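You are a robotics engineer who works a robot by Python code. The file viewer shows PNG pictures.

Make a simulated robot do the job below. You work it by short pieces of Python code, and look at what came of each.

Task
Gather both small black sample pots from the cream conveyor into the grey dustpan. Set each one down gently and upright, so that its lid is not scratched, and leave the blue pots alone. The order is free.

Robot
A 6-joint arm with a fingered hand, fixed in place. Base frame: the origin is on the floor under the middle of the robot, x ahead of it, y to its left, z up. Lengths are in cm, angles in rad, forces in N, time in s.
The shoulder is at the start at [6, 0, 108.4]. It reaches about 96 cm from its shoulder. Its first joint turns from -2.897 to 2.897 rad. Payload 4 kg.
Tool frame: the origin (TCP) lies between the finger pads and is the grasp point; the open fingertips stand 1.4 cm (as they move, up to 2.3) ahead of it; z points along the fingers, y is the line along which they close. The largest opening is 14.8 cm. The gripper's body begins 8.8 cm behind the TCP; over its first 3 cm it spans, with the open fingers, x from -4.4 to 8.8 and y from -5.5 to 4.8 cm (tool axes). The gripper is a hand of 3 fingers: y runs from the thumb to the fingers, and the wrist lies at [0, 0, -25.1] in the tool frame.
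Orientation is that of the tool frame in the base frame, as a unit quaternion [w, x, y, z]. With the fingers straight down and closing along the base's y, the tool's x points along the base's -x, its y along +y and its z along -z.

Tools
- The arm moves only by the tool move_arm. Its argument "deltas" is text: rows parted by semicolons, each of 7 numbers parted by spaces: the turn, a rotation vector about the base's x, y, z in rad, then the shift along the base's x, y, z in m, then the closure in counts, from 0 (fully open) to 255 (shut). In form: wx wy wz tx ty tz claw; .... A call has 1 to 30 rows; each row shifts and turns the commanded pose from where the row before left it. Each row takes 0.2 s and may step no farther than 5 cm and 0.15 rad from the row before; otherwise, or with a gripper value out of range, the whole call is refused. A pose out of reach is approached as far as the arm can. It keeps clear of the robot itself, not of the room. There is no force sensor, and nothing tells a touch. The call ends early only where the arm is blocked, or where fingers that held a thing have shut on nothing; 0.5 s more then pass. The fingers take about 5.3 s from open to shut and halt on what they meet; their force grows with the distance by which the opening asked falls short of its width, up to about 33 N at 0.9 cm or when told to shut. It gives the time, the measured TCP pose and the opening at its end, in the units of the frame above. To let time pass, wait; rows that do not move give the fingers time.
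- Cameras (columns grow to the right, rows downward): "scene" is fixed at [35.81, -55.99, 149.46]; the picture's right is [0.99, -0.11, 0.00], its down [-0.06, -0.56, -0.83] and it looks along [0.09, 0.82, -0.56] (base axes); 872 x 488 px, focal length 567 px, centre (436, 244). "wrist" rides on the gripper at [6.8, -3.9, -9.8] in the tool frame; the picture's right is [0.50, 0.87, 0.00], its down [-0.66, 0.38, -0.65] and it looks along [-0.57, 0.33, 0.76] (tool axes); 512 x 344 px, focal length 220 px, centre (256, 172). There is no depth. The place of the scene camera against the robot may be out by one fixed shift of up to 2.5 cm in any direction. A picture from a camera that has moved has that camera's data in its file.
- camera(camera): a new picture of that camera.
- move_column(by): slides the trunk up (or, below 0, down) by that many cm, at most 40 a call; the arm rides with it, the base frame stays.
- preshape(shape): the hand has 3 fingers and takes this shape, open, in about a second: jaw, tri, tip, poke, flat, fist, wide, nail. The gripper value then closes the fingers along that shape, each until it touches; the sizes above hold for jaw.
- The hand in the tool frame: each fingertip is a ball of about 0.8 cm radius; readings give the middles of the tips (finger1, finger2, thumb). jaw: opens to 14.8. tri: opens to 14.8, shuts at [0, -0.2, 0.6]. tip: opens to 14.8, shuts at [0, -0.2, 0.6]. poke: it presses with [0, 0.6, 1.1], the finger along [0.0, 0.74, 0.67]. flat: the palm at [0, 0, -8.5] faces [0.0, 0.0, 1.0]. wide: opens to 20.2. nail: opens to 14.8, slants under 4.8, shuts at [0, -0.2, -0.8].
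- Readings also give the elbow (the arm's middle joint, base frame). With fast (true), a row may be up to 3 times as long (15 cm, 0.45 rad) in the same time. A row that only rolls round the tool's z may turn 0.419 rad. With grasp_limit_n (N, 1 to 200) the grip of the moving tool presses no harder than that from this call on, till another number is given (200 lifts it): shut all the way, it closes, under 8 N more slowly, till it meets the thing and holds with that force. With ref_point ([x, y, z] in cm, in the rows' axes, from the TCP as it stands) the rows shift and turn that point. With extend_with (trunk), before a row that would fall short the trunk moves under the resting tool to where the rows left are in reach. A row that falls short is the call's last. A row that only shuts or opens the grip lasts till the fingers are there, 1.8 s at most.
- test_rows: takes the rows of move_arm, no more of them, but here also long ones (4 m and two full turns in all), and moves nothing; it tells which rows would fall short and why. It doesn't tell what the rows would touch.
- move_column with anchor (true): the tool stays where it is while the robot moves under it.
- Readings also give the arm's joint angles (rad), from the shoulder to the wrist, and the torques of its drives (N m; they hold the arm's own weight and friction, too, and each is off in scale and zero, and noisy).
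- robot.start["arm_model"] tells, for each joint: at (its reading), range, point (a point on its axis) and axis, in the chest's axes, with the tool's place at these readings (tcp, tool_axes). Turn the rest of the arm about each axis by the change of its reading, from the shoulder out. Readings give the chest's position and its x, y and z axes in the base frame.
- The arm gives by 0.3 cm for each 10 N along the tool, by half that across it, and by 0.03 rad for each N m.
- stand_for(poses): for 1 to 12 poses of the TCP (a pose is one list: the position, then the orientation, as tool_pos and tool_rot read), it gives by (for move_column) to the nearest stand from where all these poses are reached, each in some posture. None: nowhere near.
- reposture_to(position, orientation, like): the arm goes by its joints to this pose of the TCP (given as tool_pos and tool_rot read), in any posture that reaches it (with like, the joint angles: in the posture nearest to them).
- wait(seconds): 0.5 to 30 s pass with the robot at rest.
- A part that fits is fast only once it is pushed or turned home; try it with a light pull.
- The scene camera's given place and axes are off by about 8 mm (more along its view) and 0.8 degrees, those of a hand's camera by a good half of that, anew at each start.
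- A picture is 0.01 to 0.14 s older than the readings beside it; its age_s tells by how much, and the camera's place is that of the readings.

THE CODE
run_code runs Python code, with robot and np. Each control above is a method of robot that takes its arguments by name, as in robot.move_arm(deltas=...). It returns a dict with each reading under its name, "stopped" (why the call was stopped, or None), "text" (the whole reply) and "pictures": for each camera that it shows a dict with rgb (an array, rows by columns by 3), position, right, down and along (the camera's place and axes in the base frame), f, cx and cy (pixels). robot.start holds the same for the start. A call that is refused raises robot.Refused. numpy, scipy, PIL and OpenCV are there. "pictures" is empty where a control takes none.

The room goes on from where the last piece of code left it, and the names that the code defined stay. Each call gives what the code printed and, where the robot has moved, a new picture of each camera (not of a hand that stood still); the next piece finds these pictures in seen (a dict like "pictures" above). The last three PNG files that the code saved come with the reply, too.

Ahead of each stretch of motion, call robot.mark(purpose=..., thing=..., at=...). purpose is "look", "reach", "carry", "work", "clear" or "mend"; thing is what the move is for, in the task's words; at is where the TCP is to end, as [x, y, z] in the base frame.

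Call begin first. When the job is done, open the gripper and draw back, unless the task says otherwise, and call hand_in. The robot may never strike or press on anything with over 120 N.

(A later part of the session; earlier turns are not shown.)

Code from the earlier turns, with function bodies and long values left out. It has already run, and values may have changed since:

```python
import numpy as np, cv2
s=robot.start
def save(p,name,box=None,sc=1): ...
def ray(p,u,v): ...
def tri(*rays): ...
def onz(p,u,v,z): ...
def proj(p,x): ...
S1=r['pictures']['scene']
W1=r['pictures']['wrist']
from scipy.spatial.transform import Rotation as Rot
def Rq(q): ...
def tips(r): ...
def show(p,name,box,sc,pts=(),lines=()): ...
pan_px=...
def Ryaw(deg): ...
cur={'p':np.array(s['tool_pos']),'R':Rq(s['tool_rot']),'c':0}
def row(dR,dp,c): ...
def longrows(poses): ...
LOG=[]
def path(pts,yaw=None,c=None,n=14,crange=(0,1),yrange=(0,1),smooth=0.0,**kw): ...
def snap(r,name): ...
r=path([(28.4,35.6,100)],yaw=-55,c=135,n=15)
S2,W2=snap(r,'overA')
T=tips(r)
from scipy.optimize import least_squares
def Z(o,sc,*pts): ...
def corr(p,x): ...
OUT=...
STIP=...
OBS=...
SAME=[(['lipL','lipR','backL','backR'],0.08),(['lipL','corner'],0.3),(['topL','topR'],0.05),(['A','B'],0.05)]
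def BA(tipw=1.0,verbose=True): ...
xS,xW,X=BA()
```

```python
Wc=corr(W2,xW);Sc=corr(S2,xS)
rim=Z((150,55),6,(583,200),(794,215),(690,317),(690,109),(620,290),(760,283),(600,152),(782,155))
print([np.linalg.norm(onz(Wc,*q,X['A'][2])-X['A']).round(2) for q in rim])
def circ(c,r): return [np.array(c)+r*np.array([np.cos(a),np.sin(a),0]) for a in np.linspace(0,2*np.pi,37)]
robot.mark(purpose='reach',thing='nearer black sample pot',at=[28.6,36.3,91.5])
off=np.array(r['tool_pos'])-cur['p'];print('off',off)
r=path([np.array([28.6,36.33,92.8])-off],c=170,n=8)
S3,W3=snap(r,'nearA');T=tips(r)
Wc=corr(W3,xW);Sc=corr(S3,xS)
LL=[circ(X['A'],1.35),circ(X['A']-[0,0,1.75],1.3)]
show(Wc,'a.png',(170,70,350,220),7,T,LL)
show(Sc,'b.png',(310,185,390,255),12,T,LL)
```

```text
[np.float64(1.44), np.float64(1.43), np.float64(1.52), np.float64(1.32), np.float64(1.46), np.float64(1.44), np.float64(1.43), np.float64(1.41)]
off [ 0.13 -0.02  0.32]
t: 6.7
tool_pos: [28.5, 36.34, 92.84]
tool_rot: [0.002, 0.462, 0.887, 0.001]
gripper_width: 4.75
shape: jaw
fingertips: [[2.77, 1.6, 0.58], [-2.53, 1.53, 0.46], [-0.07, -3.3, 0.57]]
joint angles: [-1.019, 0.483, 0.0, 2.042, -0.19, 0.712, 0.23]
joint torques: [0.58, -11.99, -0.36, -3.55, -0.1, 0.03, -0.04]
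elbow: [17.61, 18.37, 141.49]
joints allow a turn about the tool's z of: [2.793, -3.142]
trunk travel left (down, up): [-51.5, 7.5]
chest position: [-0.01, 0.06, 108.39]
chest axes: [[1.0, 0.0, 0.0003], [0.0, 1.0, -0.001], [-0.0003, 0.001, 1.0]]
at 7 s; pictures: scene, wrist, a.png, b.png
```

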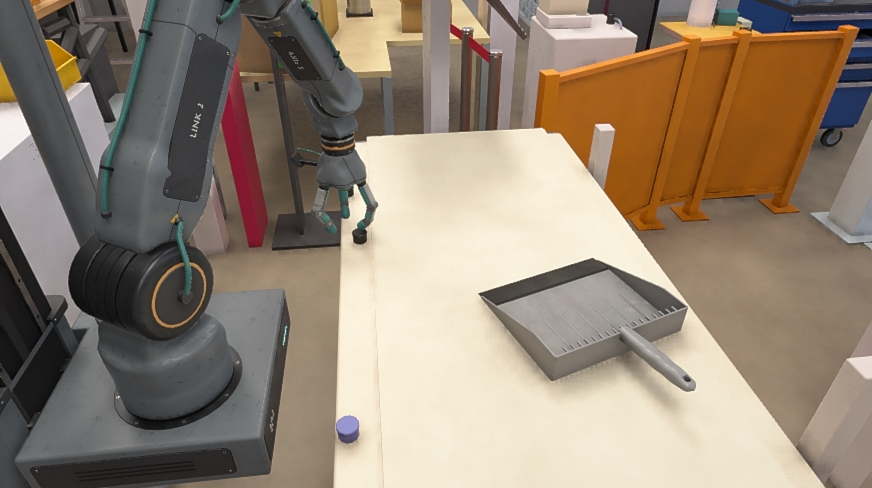

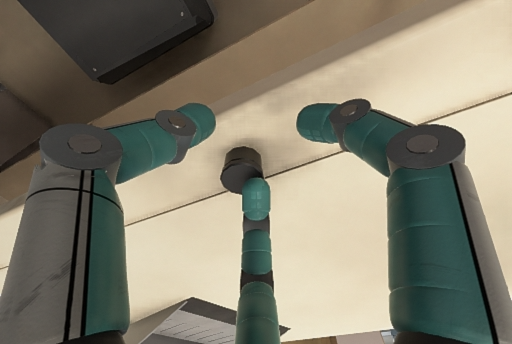

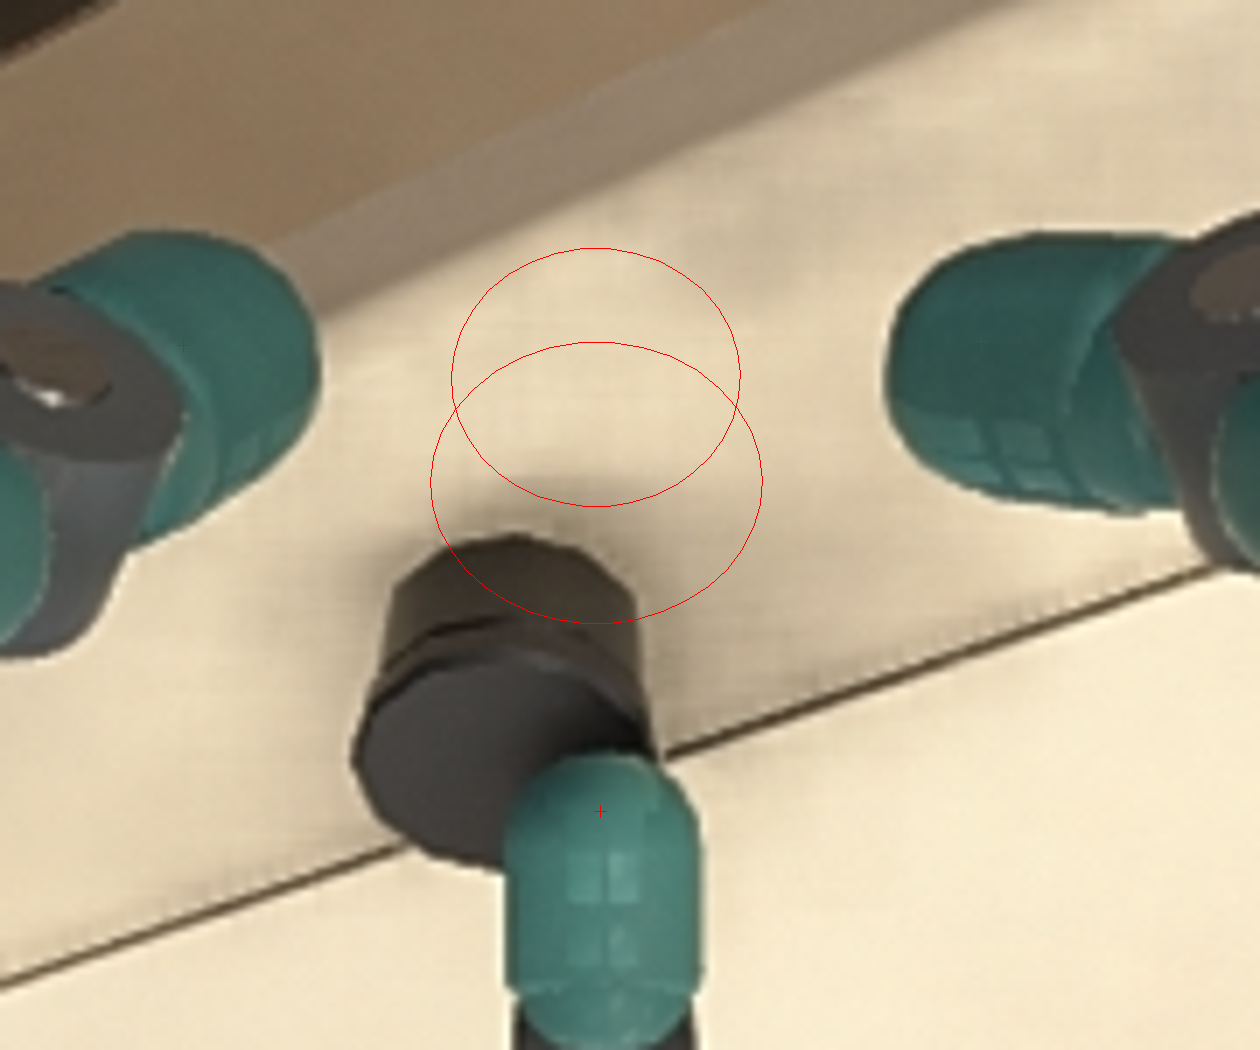

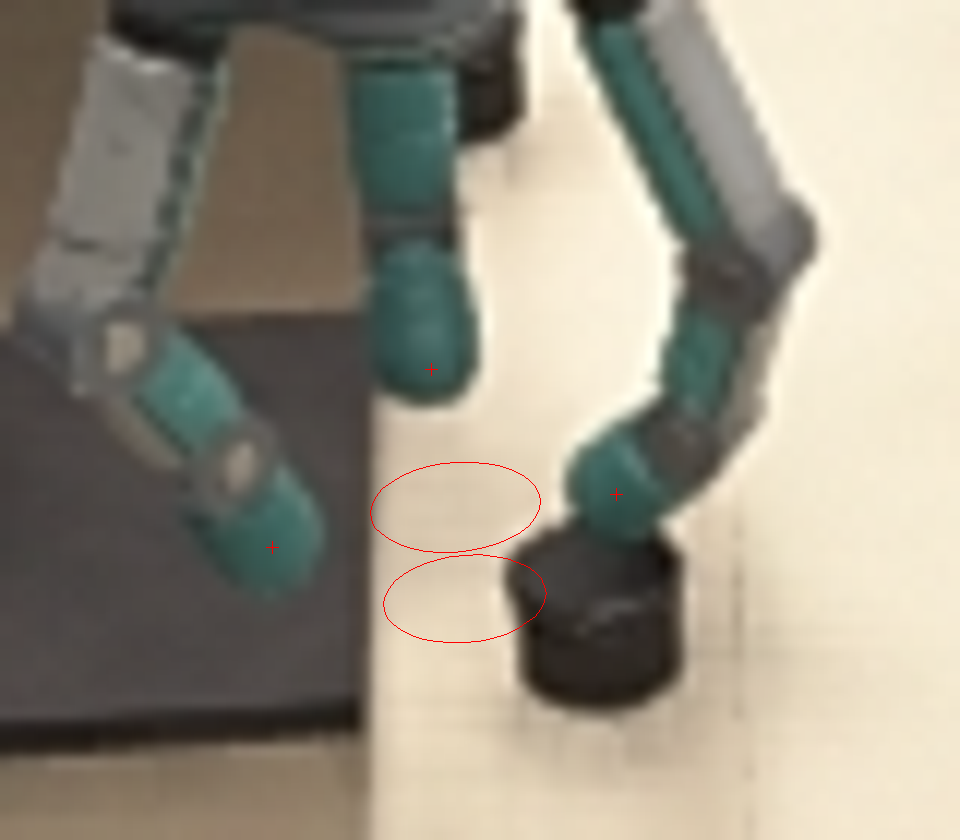

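```python
def fitc(p,pts,z,r=None):
    Q=np.array([onz(p,*q,z)[:2] for q in pts])
    f=least_squares(lambda x:np.linalg.norm(Q-x[:2],axis=1)-(r or x[2]),np.r_[Q.mean(0),1.4]);return f.x,f.fun
print(fitc(Wc,Z((170,70),7,(350,757),(372,820),(430,858),(498,870),(380,695),(440,657),(520,650),(590,680)),91.59))
print(fitc(Wc,Z((170,70),7,(392,590),(440,552),(515,534),(580,550),(632,592)),89.85,1.33))
print(onz(Sc,*Z((310,185),12,(594,567)),91.59),T)
S3b=corr(robot.camera(camera='scene')['pictures']['scene'],xS);W3b=corr(robot.camera(camera='wrist')['pictures']['wrist'],xW)
show(W3b,'a.png',(170,70,350,220),7,T)
```

```text
(array([31.01, 34.19,  1.42]), array([-0.02,  0.02,  0.01, -0.01, -0.03,  0.02,  0.04, -0.03]))
(array([30.91, 34.33,  1.4 ]), array([ 0.03, -0.02, -0.  , -0.  ,  0.02]))
[30.8  34.29 91.59] [[28.23 39.53 92.26]
 [31.21 35.14 92.39]
 [25.84 34.39 92.26]]
at 7 s; pictures: a.png
```

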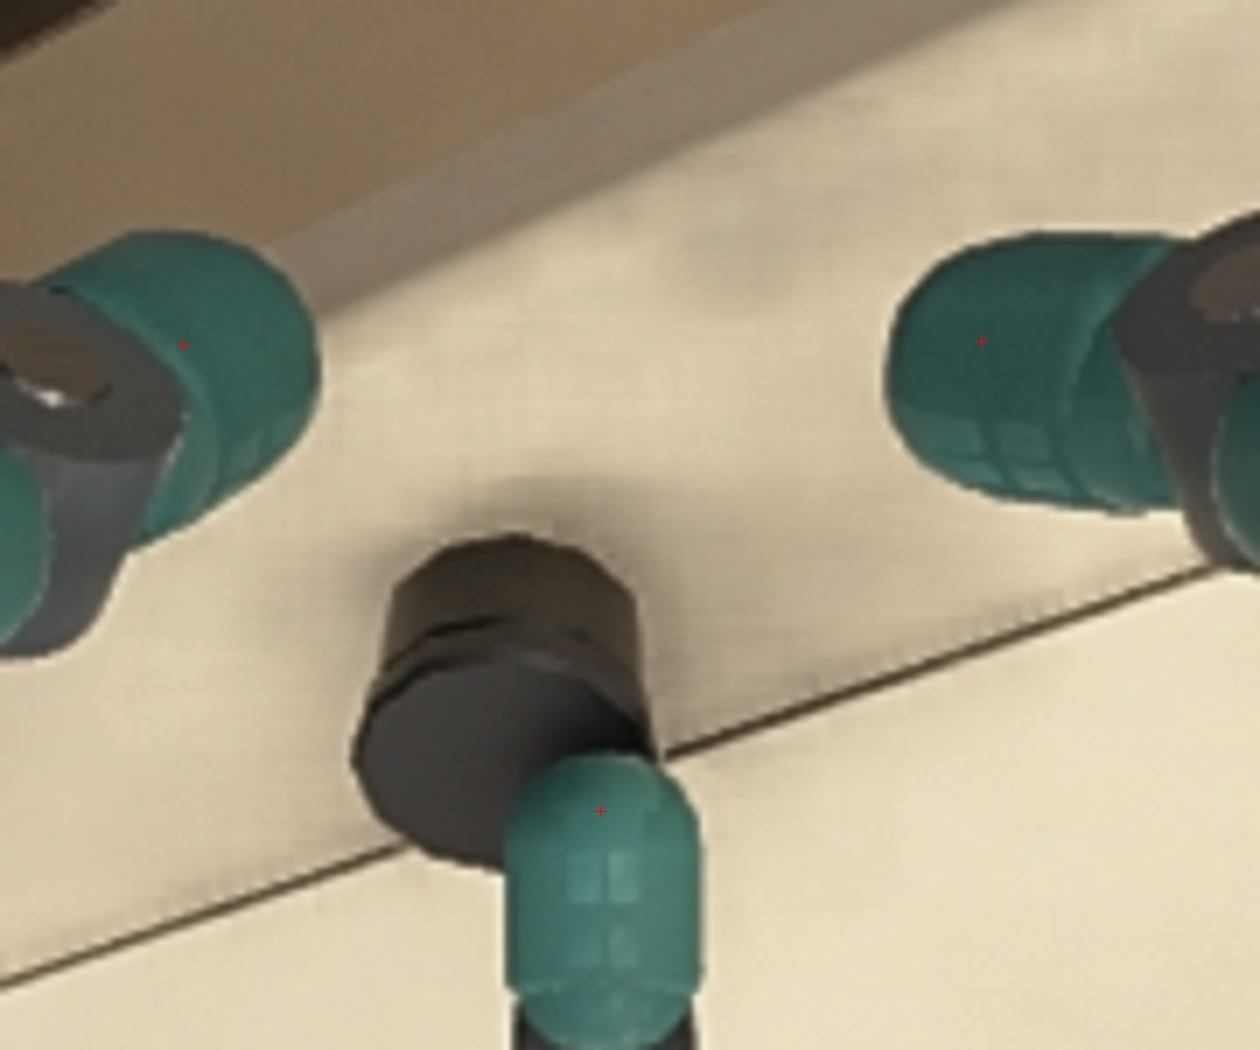

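```python
robot.mark(purpose='mend',thing='nearer black sample pot',at=[30.95,34.25,93.5])
off=np.array([0.05,0,0.3])
r=path([cur['p']+[0,0,1.3],np.array([29.6,35.4,94.4])-off,np.array([30.7,34.5,94.1])-off,np.array([30.95,34.25,93.5])-off],n=7)
S4,W4=snap(r,'nearA2');T=tips(r)
Wc=corr(W4,xW);Sc=corr(S4,xS)
A2=np.array([30.95,34.25,91.59])
LL=[circ(A2,1.42),circ(A2-[0,0,1.75],1.33)]
show(Wc,'a.png',(170,70,350,220),7,T,LL)
show(Sc,'b.png',(320,190,400,260),12,T,LL)
```

```text
t: 8.5
tool_pos: [30.99, 34.18, 93.34]
tool_rot: [0.0, 0.462, 0.887, 0.0]
gripper_width: 4.77
shape: jaw
fingertips: [[2.77, 1.6, 0.58], [-2.73, 1.73, 0.61], [-0.07, -3.3, 0.57]]
joint angles: [-0.939, 0.468, 0.0, 2.054, -0.183, 0.723, 0.14]
joint torques: [1.16, -14.57, 0.17, -4.95, -0.12, -0.06, -0.04]
elbow: [18.37, 16.99, 141.55]
joints allow a turn about the tool's z of: [2.793, -3.142]
trunk travel left (down, up): [-51.5, 7.5]
chest position: [0.02, 0.2, 108.46]
chest axes: [[1.0, 0.0, -0.0001], [0.0, 1.0, -0.0012], [0.0001, 0.0012, 1.0]]
at 8 s; pictures: scene, wrist, a.png, b.png
```

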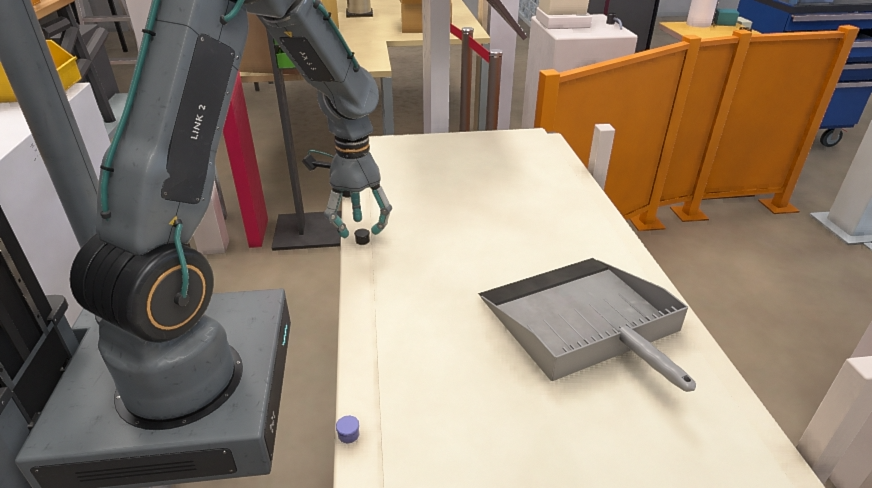

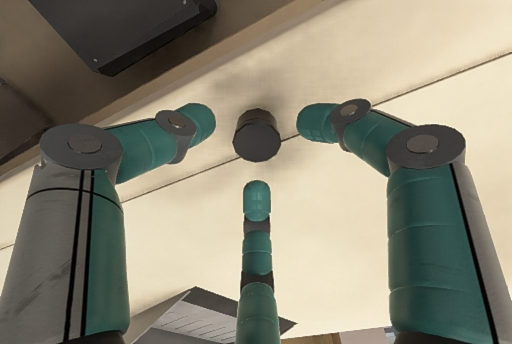

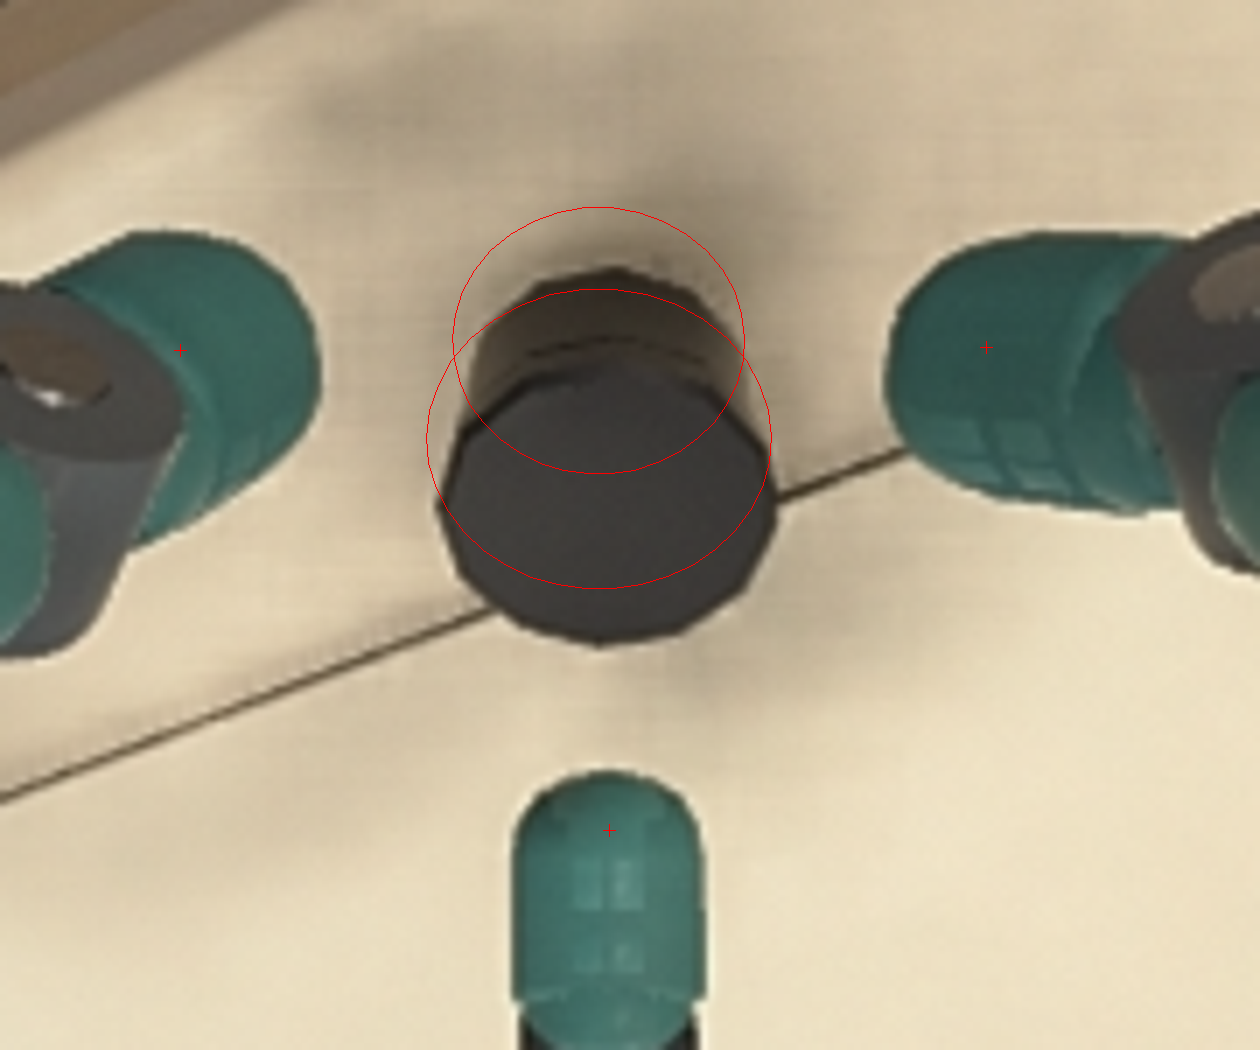

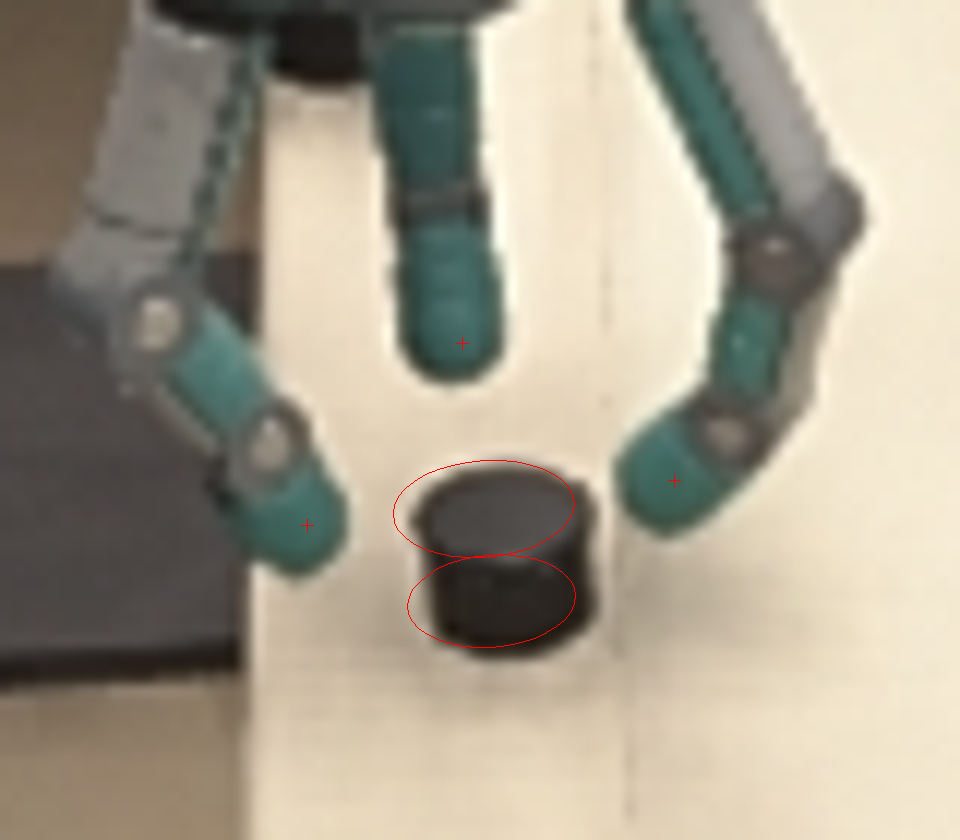

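```python
c,_=fitc(Wc,Z((170,70),7,(436,507),(459,578),(522,630),(598,648),(680,635),(745,593),(779,520),(762,445),(458,437),(615,365)),91.59);print(c,_)
print(fitc(Wc,Z((170,70),7,(480,335),(540,283),(612,267),(682,287),(735,342)),89.85,1.33))
robot.mark(purpose='reach',thing='nearer black sample pot',at=[31.45,34.0,91.5])
off=np.array([0.04,-0.05,0.17])
r=path([np.array([c[0]-0.05,c[1]+0.03,92.4])-off,np.array([c[0]-0.05,c[1]+0.03,91.5])-off],c=180,n=5,grasp_limit_n=8)
S5,W5=snap(r,'atA');T=tips(r)
Wc=corr(W5,xW)
# check pot is still between the fingers before closing
A2=np.array([c[0],c[1],91.59])
dark=[W5['rgb'][int(q[1]),int(q[0])].mean() for q in [proj(Wc,x) for x in circ(A2,1.0)]];print(max(dark))
def grip(c,n=1,**kw):
    r=robot.move_arm(deltas=';'.join([row([0,0,0],[0,0,0],c)]*n),**kw);cur['c']=c;print(r['text']);return r
if max(dark)<110:
    r=grip(255,grasp_limit_n=8)
S6,W6=snap(r,'gripA');T=tips(r)
Wc=corr(W6,xW);Sc=corr(S6,xS)
LL=[circ(A2,1.42),circ(A2-[0,0,1.75],1.33)]
show(Wc,'a.png',(170,80,350,230),7,T,LL)
show(Sc,'b.png',(320,190,400,260),12,T,LL)
```

```text
[31.58 34.04  1.45] [ 0.01  0.01 -0.   -0.02 -0.01  0.01  0.01 -0.    0.01 -0.02]
(array([31.47, 34.08,  1.4 ]), array([-0.  , -0.01,  0.01,  0.  , -0.01]))
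t: 9.7
tool_pos: [31.48, 34.04, 91.51]
tool_rot: [-0.001, 0.462, 0.887, -0.001]
gripper_width: 4.28
shape: jaw
fingertips: [[2.61, 1.49, 0.57], [-2.57, 1.48, 0.57], [0.01, -2.88, 0.64]]
joint angles: [-0.927, 0.508, 0.0, 2.059, -0.169, 0.668, 0.143]
joint torques: [0.34, -15.02, -0.23, -4.78, 0.06, -0.04, -0.07]
elbow: [19.48, 17.53, 141.07]
joints allow a turn about the tool's z of: [2.793, -3.142]
trunk travel left (down, up): [-51.5, 7.5]
chest position: [0.02, 0.2, 108.46]
chest axes: [[1.0, 0.0, -0.0001], [0.0, 1.0, -0.0012], [0.0001, 0.0012, 1.0]]
60.0
t: 11.2
tool_pos: [31.45, 34.05, 91.5]
tool_rot: [0.0, 0.462, 0.887, 0.0]
gripper_width: 2.35
shape: jaw
fingertips: [[1.75, 0.98, 0.63], [-1.77, 0.97, 0.53], [-0.09, -1.69, 0.57]]
joint angles: [-0.927, 0.508, 0.0, 2.059, -0.169, 0.667, 0.143]
joint torques: [0.64, -14.99, 0.15, -5.44, -0.09, -0.12, -0.1]
elbow: [19.48, 17.53, 141.07]
joints allow a turn about the tool's z of: [2.793, -3.142]
trunk travel left (down, up): [-51.5, 7.5]
chest position: [0.01, 0.2, 108.46]
chest axes: [[1.0, 0.0, 0.0], [0.0, 1.0, -0.0012], [0.0, 0.0012, 1.0]]
at 11 s; pictures: scene, wrist, a.png, b.png
```

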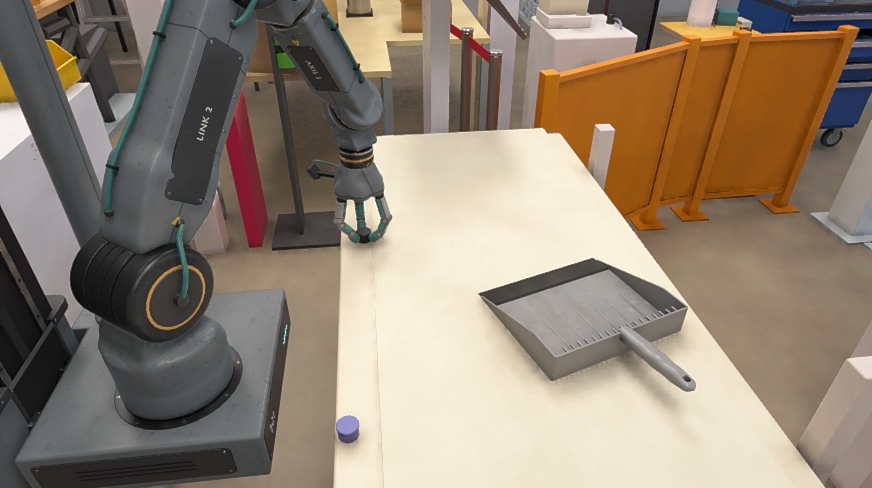

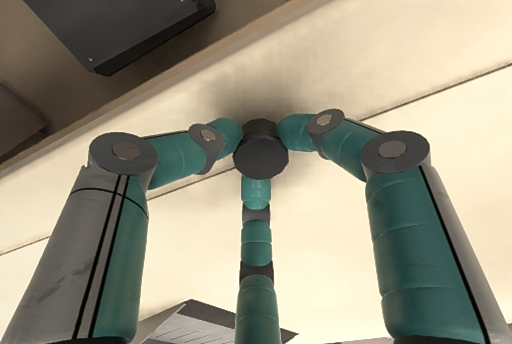

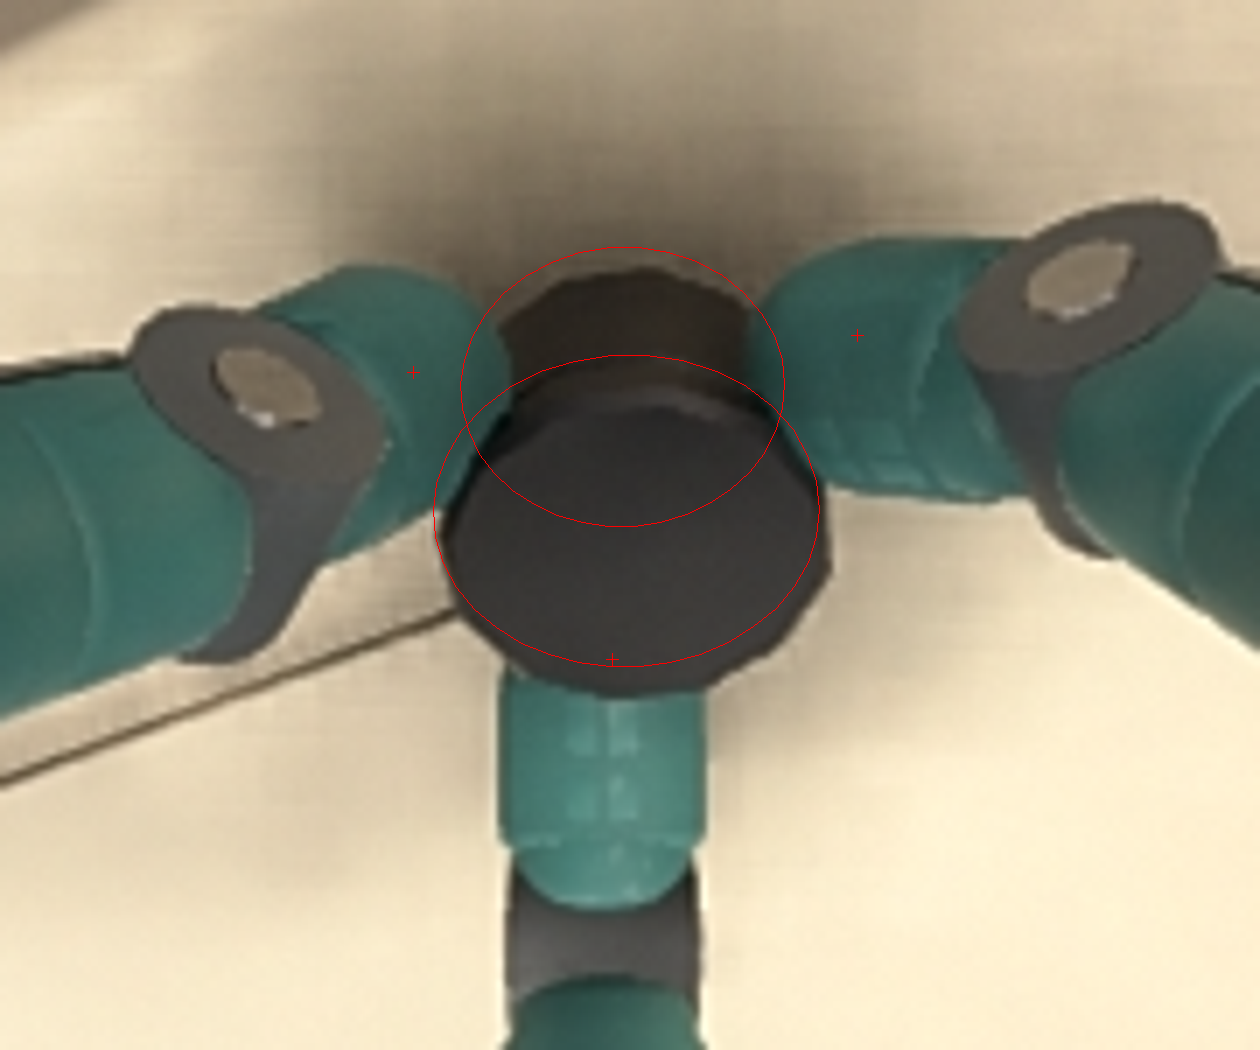

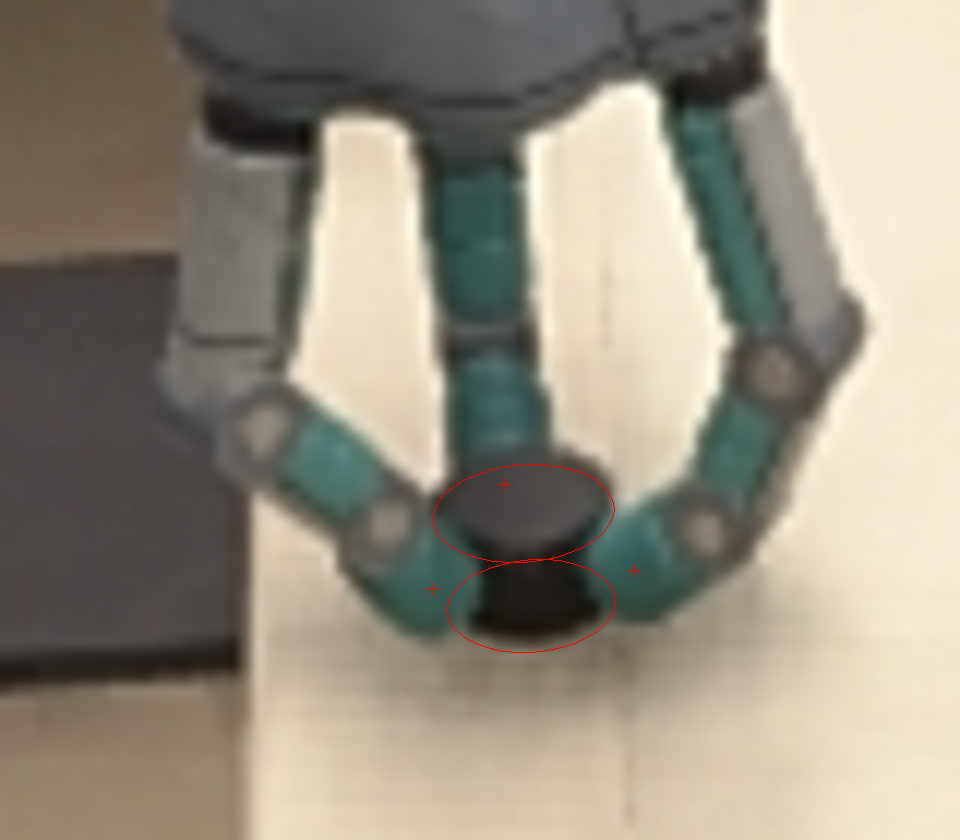

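```python
Sc=corr(S1,xS);W2c=corr(W2,xW)
O=(X['lipL']+X['lipR'])/2;u=X['lipR']-X['lipL'];u[2]=0;u/=np.linalg.norm(u);v=np.array([u[1],-u[0],0])
pc=lambda x:np.array([(x-O)@u,(x-O)@v,x[2]])
x,e=tri(ray(Sc,*Z((465,245),5,(160,302))),ray(W2c,*Z((120,240),7,(500,165))));print('ramp end L',pc(x),e)
for zf in (90.1,90.4):
    print(zf,'ribs start',[pc(onz(Sc,*q,zf)) for q in Z((465,245),5,(392,370),(470,342),(548,317),(622,293),(697,268),(768,243))])
    print('inner back corner',pc(onz(W2c,*Z((120,240),7,(738,522)),zf)),pc(X['backR']))
PA=O+4*u+10*v;PB=O-4*u+10*v;PA[2]=PB[2]=90.15;print(PA,PB)
show(Sc,'a.png',(465,245,705,400),5,[],[circ(PA,1.4),circ(PB,1.4)])
show(W2c,'b.png',(120,240,300,344),7,[],[circ(PA,1.4),circ(PB,1.4)])
show(corr(W5,xW),'c.png',(170,80,350,230),7,[],LL)
```

```text
ramp end L [-11.04   4.47  90.27] [np.float64(0.133458095165295), np.float64(0.13345809516529303)]
90.1 ribs start [array([-5.84, 10.19, 90.1 ]), array([-2.83, 10.14, 90.1 ]), array([ 0.17, 10.22, 90.1 ]), array([ 3.09, 10.28, 90.1 ]), array([ 6.13, 10.31, 90.1 ]), array([ 9.13, 10.29, 90.1 ])]
inner back corner [11.91 21.42 90.1 ] [12.01 21.29 89.87]
90.4 ribs start [array([-6.07, 10.46, 90.4 ]), array([-3.07, 10.41, 90.4 ]), array([-0.08, 10.49, 90.4 ]), array([ 2.82, 10.55, 90.4 ]), array([ 5.85, 10.58, 90.4 ]), array([ 8.83, 10.56, 90.4 ])]
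inner back corner [11.25 20.61 90.4 ] [12.01 21.29 89.87]
[68.66 11.44 90.15] [61.09  8.85 90.15]
at 11 s; pictures: a.png, b.png, c.png
```

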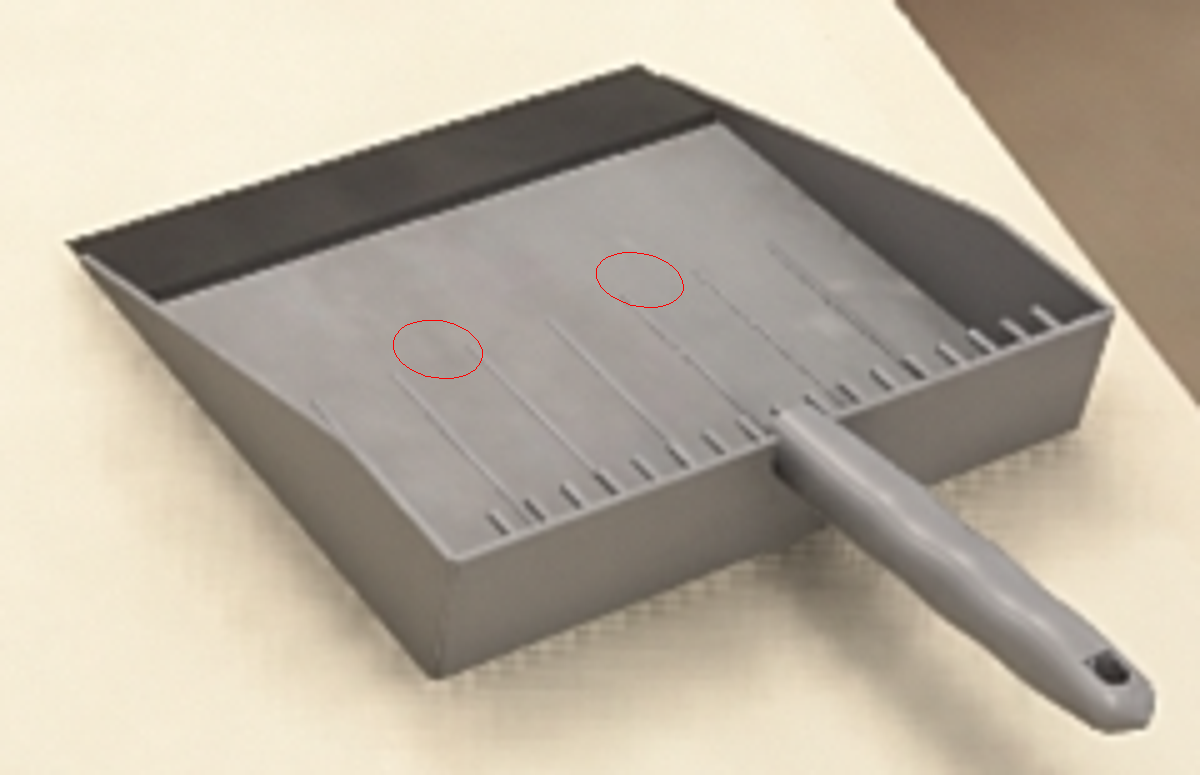

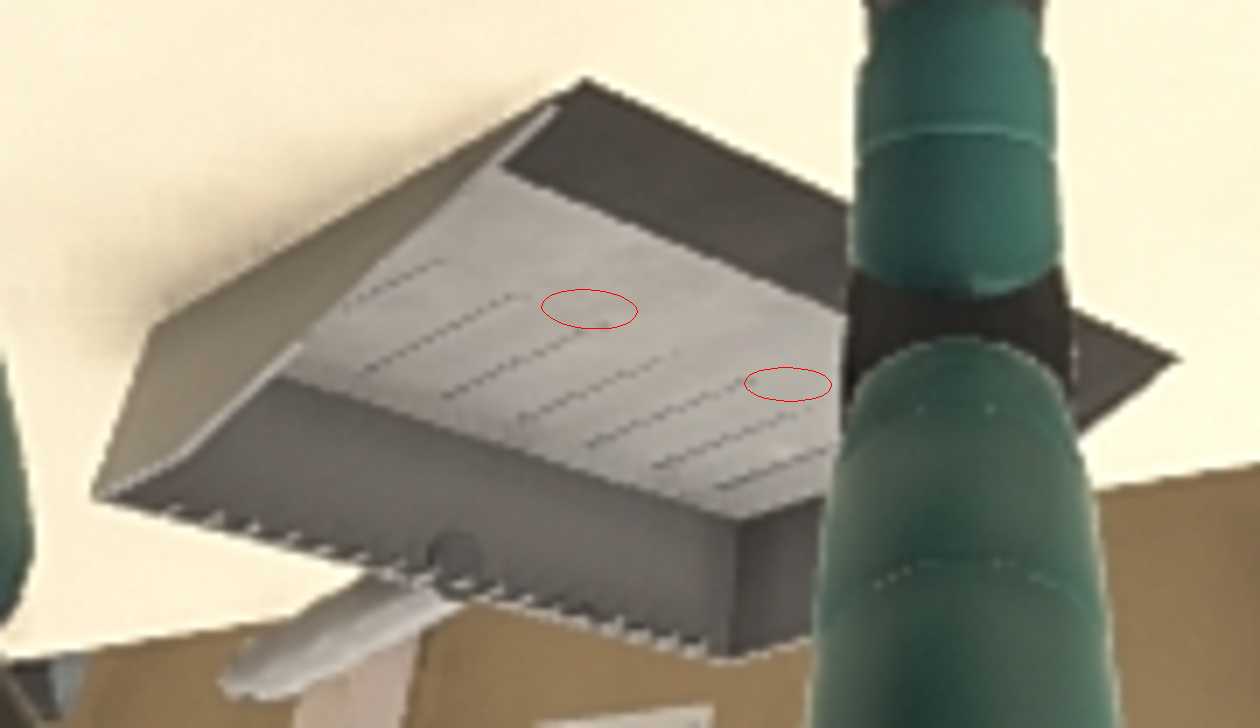

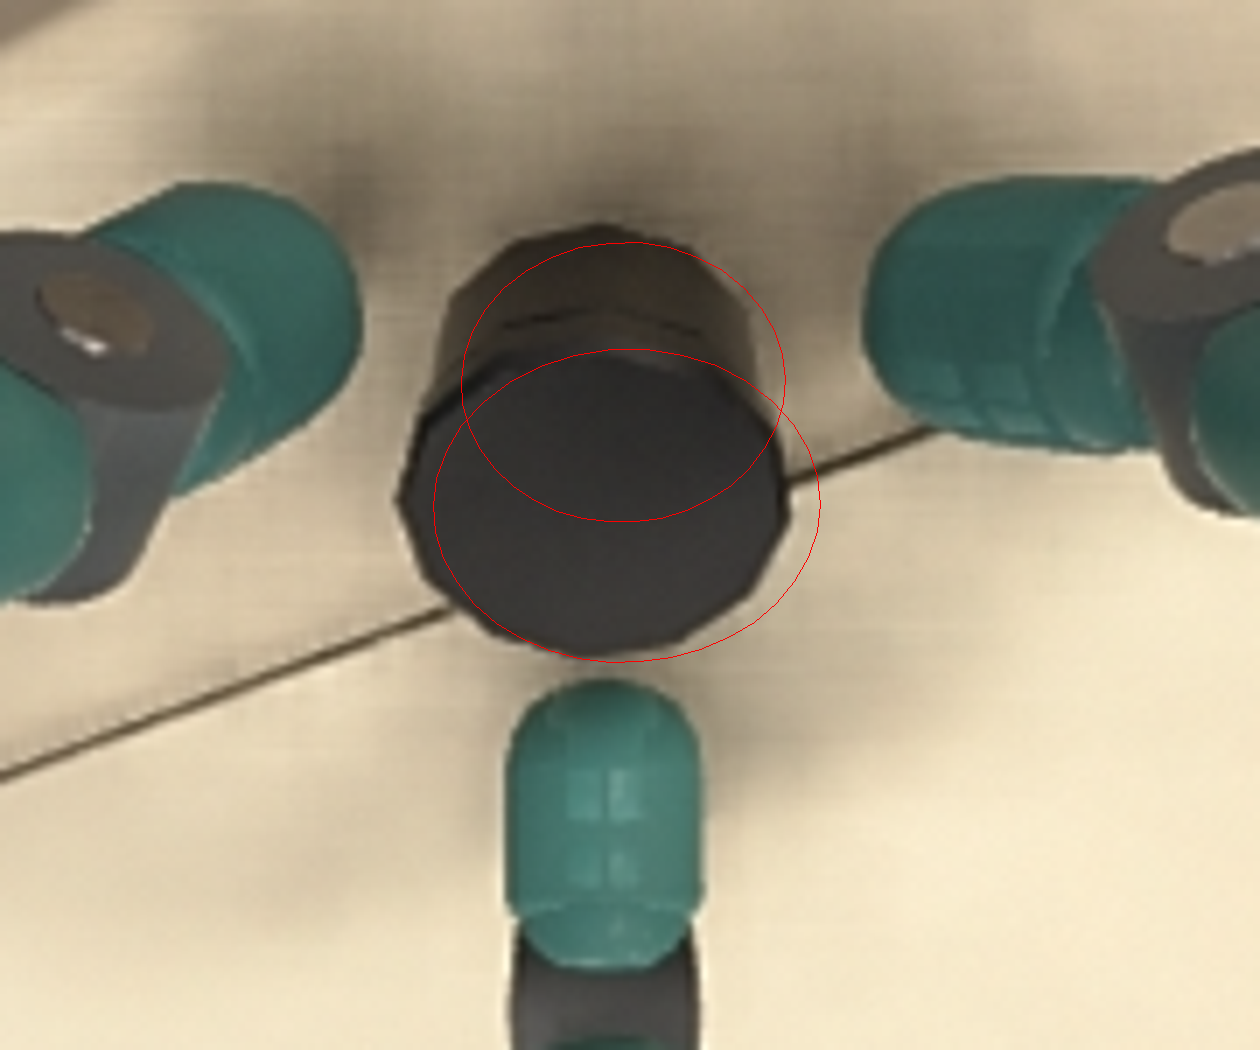

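```python
PA=O+4.5*u+10.5*v;PB=O-4.5*u+10.5*v;PA[2]=PB[2]=90.2
def arc(p1,h0,h1,m=60):
    p0=cur['p'];p1=np.array(p1,float)
    C=[p0,p0+[0,0,h0*.6],p0+[0,0,h0],p1+[0,0,h1],p1+[0,0,h1*.6],p1]
    from math import comb
    return [sum(comb(5,i)*t**i*(1-t)**(5-i)*C[i] for i in range(6)) for t in np.linspace(0,1,m)[1:]]
robot.mark(purpose='carry',thing='first black sample pot',at=[float(PA[0]),float(PA[1]),91.8])
r=path(arc([PA[0],PA[1],93.8],10,7),yaw=-84,n=22)
S7,W7=snap(r,'overPA');T=tips(r)
Wc=corr(W7,xW);Sc=corr(S7,xS)
LL=[circ(PA,1.35),[X[k] for k in ('lipL','lipR','backR','backL','lipL')],[X['topL'],X['topR']]]
show(Wc,'a.png',(0,0,512,344),2.5,T,LL)
show(Sc,'b.png',(540,250,660,340),9,T,LL)
```

```text
t: 16.9
tool_pos: [69.22, 11.08, 94.01]
tool_rot: [0.001, 0.669, 0.743, -0.001]
gripper_width: 2.34
shape: jaw
fingertips: [[1.75, 0.98, 0.63], [-1.67, 1.04, 0.46], [-0.09, -1.69, 0.57]]
joint angles: [-0.173, 0.948, 0.0, 1.038, -0.389, 1.368, -0.318]
joint torques: [1.01, -23.0, -0.24, -7.21, -0.02, -0.11, -0.11]
elbow: [39.63, 6.01, 128.47]
joints allow a turn about the tool's z of: [3.316, -2.618]
trunk travel left (down, up): [-51.5, 7.5]
chest position: [0.06, 0.12, 108.37]
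chest axes: [[1.0, 0.0, -0.0009], [0.0, 1.0, -0.0007], [0.0009, 0.0007, 1.0]]
at 17 s; pictures: scene, wrist, a.png, b.png
```

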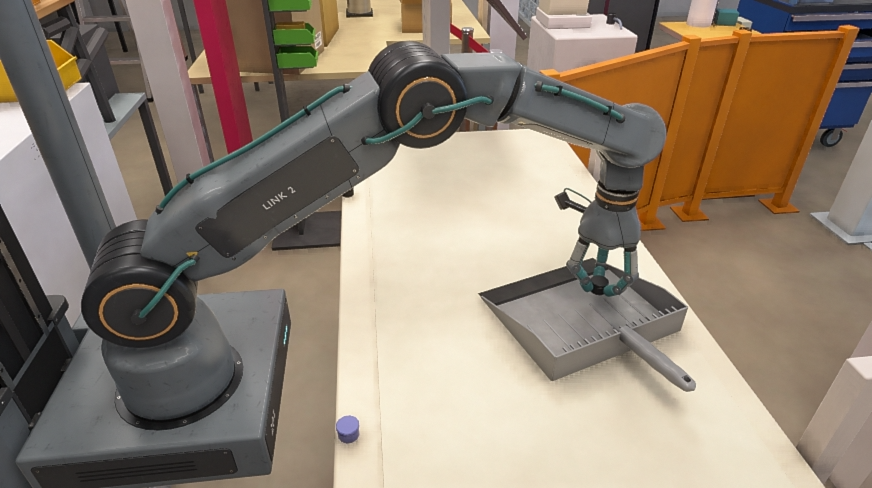

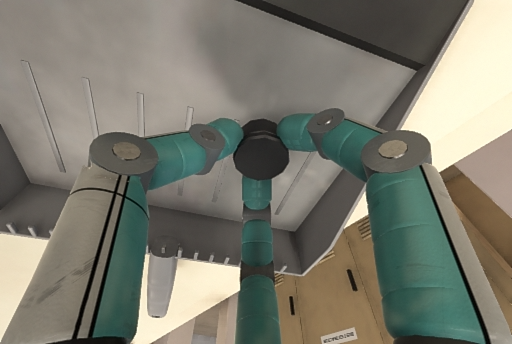

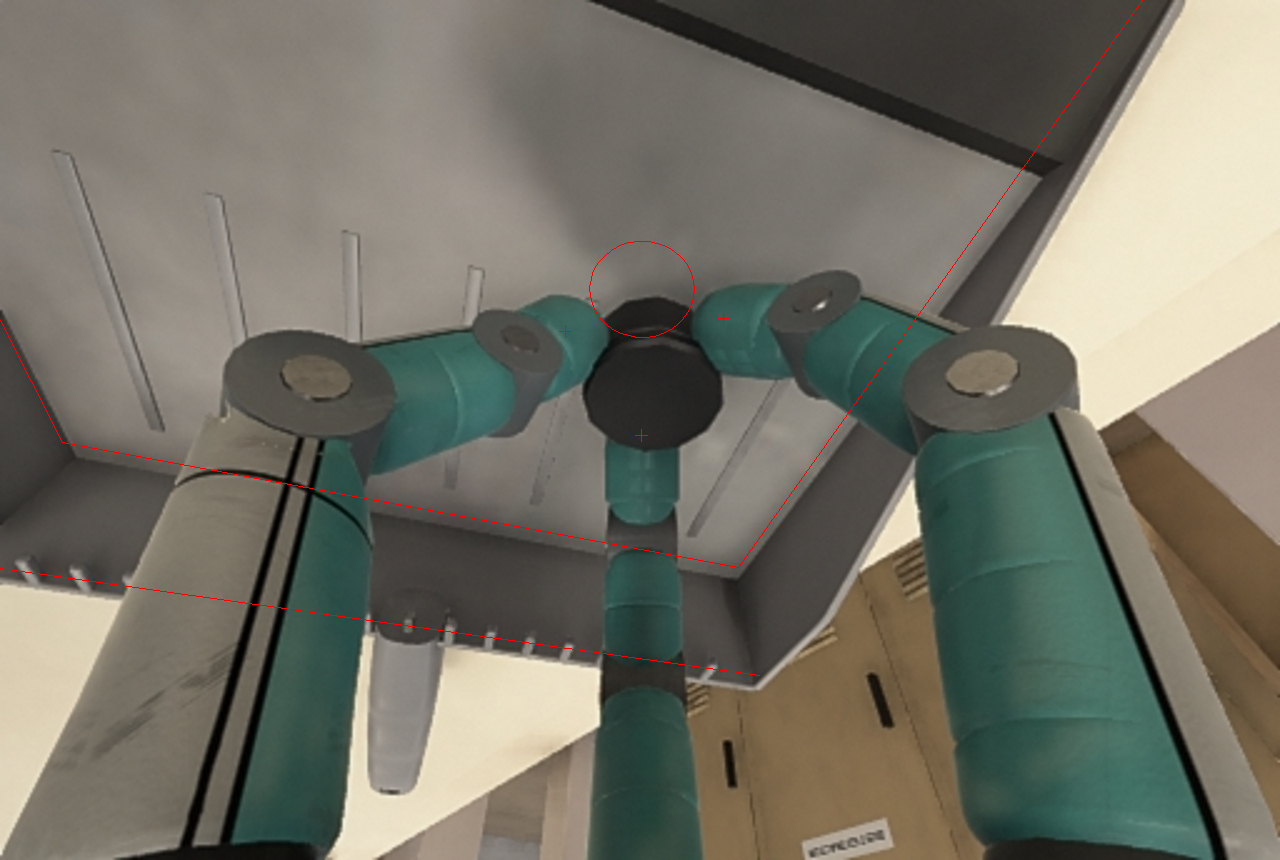

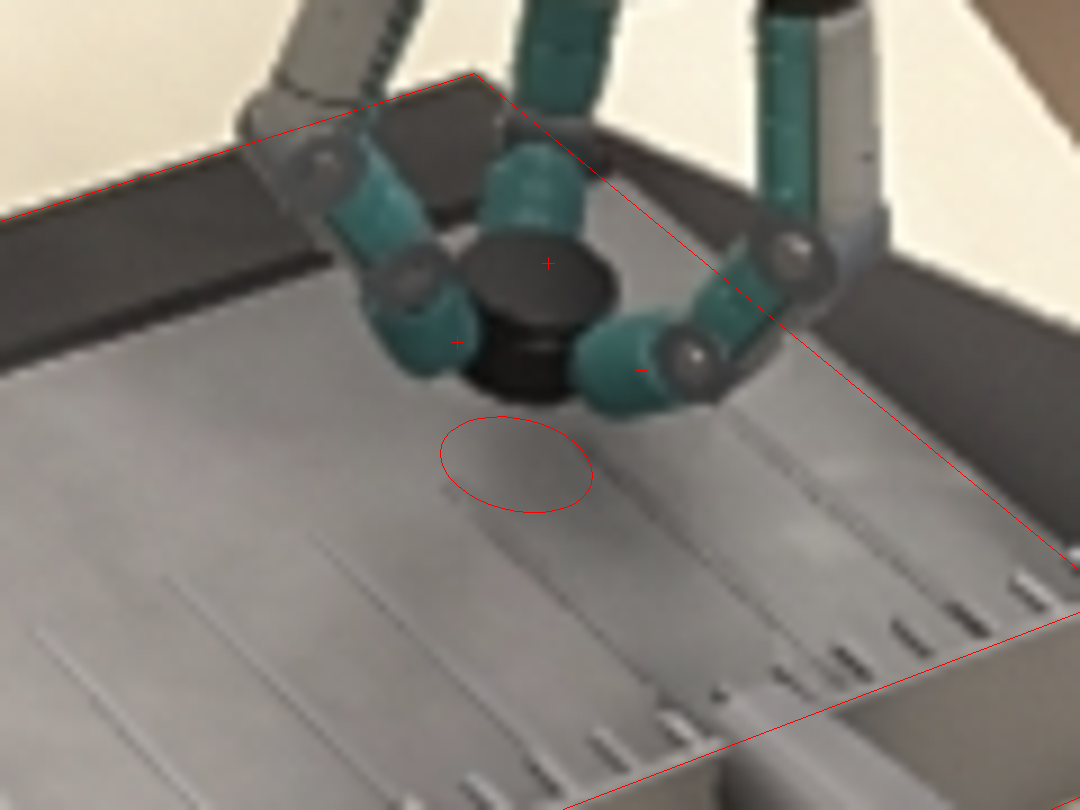

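```python
i7=len(LOG)-1
w7=lambda q:(i7,'W',Z((0,0),2.5,q));w2=lambda q:(1,'W',Z((120,240),7,q));s0=lambda q:(0,'S',Z((465,245),5,q))
OBS.update({'r-9':[s0((312,397)),w7((62,151)),w2((441,260))],'r-6':[s0((392,370)),w7((214,194)),w2((522,292))],
'r-3':[s0((470,342)),w7((351,232)),w2((607,323))],'r0':[s0((548,317)),w7((476,266)),w2((681,351))],
'e3':[w7((450,489)),w2((584,447))],'e9':[w7((692,536)),w2((715,489))],
'rampR':[s0((718,122)),w7((1043,177))],'inR':[w7((738,579)),w2((738,522))],
'held':[(i7,'S',Z((540,250),9,(536,277))),(i7,'W',Z((170,80),7,(636,553)))]})
OBS['topR'].append(w7((759,690)))
SAME.append((['r-9','r-6','r-3','r0','e3','e9','rampR','inR'],0.05))
STIP+= [(i7,2,Z((540,250),9,(435,330))),(i7,1,Z((540,250),9,(620,368))),
(3,0,Z((320,190),12,(452,332))),(3,2,Z((320,190),12,(294,522))),(3,1,Z((320,190),12,(668,480)))]
xS2,xW2,X2=BA()
print(r['tool_pos'])
Wc=corr(W7,xW2)
for z in (89.9,90.1,90.3,90.5):
    a=onz(Wc,*Z((0,0),2.5,(75,455)),z);b=onz(Wc,*Z((0,0),2.5,(738,579)),z)
    a1=onz(Wc,*Z((0,0),2.5,(157,430)),z);b1=onz(Wc,*Z((0,0),2.5,(692,536)),z)
    a2=onz(Wc,*Z((0,0),2.5,(62,151)),z);b2=onz(Wc,*Z((0,0),2.5,(476,266)),z)
    print(z,np.linalg.norm(a-b),np.linalg.norm(a1-b1)/6,np.linalg.norm(a2-b2)/3)
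Sc=corr(S1,xS2);print(np.linalg.norm(onz(Sc,*s0((312,397))[2],90.2)-onz(Sc,*s0((768,243))[2],90.2))/6,np.linalg.norm(X2['backL']-X2['backR']))
```

```text
cost 105.66090513050784 S [-0.87  0.22 -2.09] [0.15 0.51 0.04] W [0.08 0.47 0.97] [-0.44  0.02  0.17] rt 0.8115522391567995
A [28.69 36.28 91.45] [0.07 0.06 0.13]
B [28.5  52.76 91.46] [0.14 0.19 0.14]
lipL [50.66 15.35 89.87] [0.1  0.11 0.1 ]
lipR [73.44 23.11 89.93] [0.14 0.13 0.11]
backL [57.52 -5.08 89.95] [0.12 0.12 0.11]
backR [80.48  2.88 89.92] [0.18 0.21 0.13]
topL [57.5  -5.08 94.64] [0.12 0.12 0.1 ]
topR [80.42  2.88 94.66] [0.1  0.1  0.09]
corner [33.02 83.92 89.58] [0.23 0.46 0.31]
r-9 [57.02  6.46 90.29] [0.06 0.06 0.08]
r-6 [59.86  7.39 90.3 ] [0.05 0.06 0.08]
r-3 [62.68  8.37 90.32] [0.05 0.06 0.09]
r0 [65.47  9.32 90.32] [0.05 0.06 0.09]
e3 [68.29  1.74 90.49] [0.07 0.12 0.09]
e9 [76.69  4.1  90.34] [0.11 0.12 0.09]
rampR [74.85 18.71 90.37] [0.09 0.05 0.09]
inR [80.04  3.02 90.34] [0.14 0.14 0.09]
held [69.6  11.04 94.33] [0.06 0.07 0.12]
priorW [ 0.17  1.04  1.39 -0.97  0.05  0.37]
('out', 0, 1) [-1.37  0.62  0.03 -0.41 -1.12]
('out', 1, 2) [ 1.28  0.76 -0.03 -0.46 -0.66 -0.61]
('out', 1, 0) [ 1.52  1.16  0.56 -0.48 -0.99 -0.8 ]
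('stip', 1, 2) [-0.01 -1.21]
('stip', 1, 1) [-1.26 -1.25]
('stip', 6, 2) [-1.51  0.16]
('stip', 6, 1) [-1.91 -1.  ]
('r-9', 1, 'W') [1.27 1.2 ]
('r-6', 1, 'W') [1.97 1.26]
('e3', 6, 'W') [ 3.6  -2.26]
('e3', 1, 'W') [-9.75 -3.7 ]
('e9', 1, 'W') [1.64 0.32]
('r-9', 'r-6', 'r-3', 'r0', 'e3', 'e9', 'rampR', 'inR') [-1.06 -0.97 -0.47 -0.43  2.78 -0.19  0.39 -0.06]
[69.22, 11.08, 94.01]
89.9 24.420023138242435 3.0935933457066387 3.058862983581111
90.1 24.055850589442226 3.0474590006538285 3.0132465677875957
90.3 23.691678040641985 3.0013246556010102 2.9676301519940753
90.5 23.32750549184176 2.955190310548195 2.922013736200555
3.0160616117240306 24.308153156735816
at 17 s; pictures: none, as the robot has not moved
```

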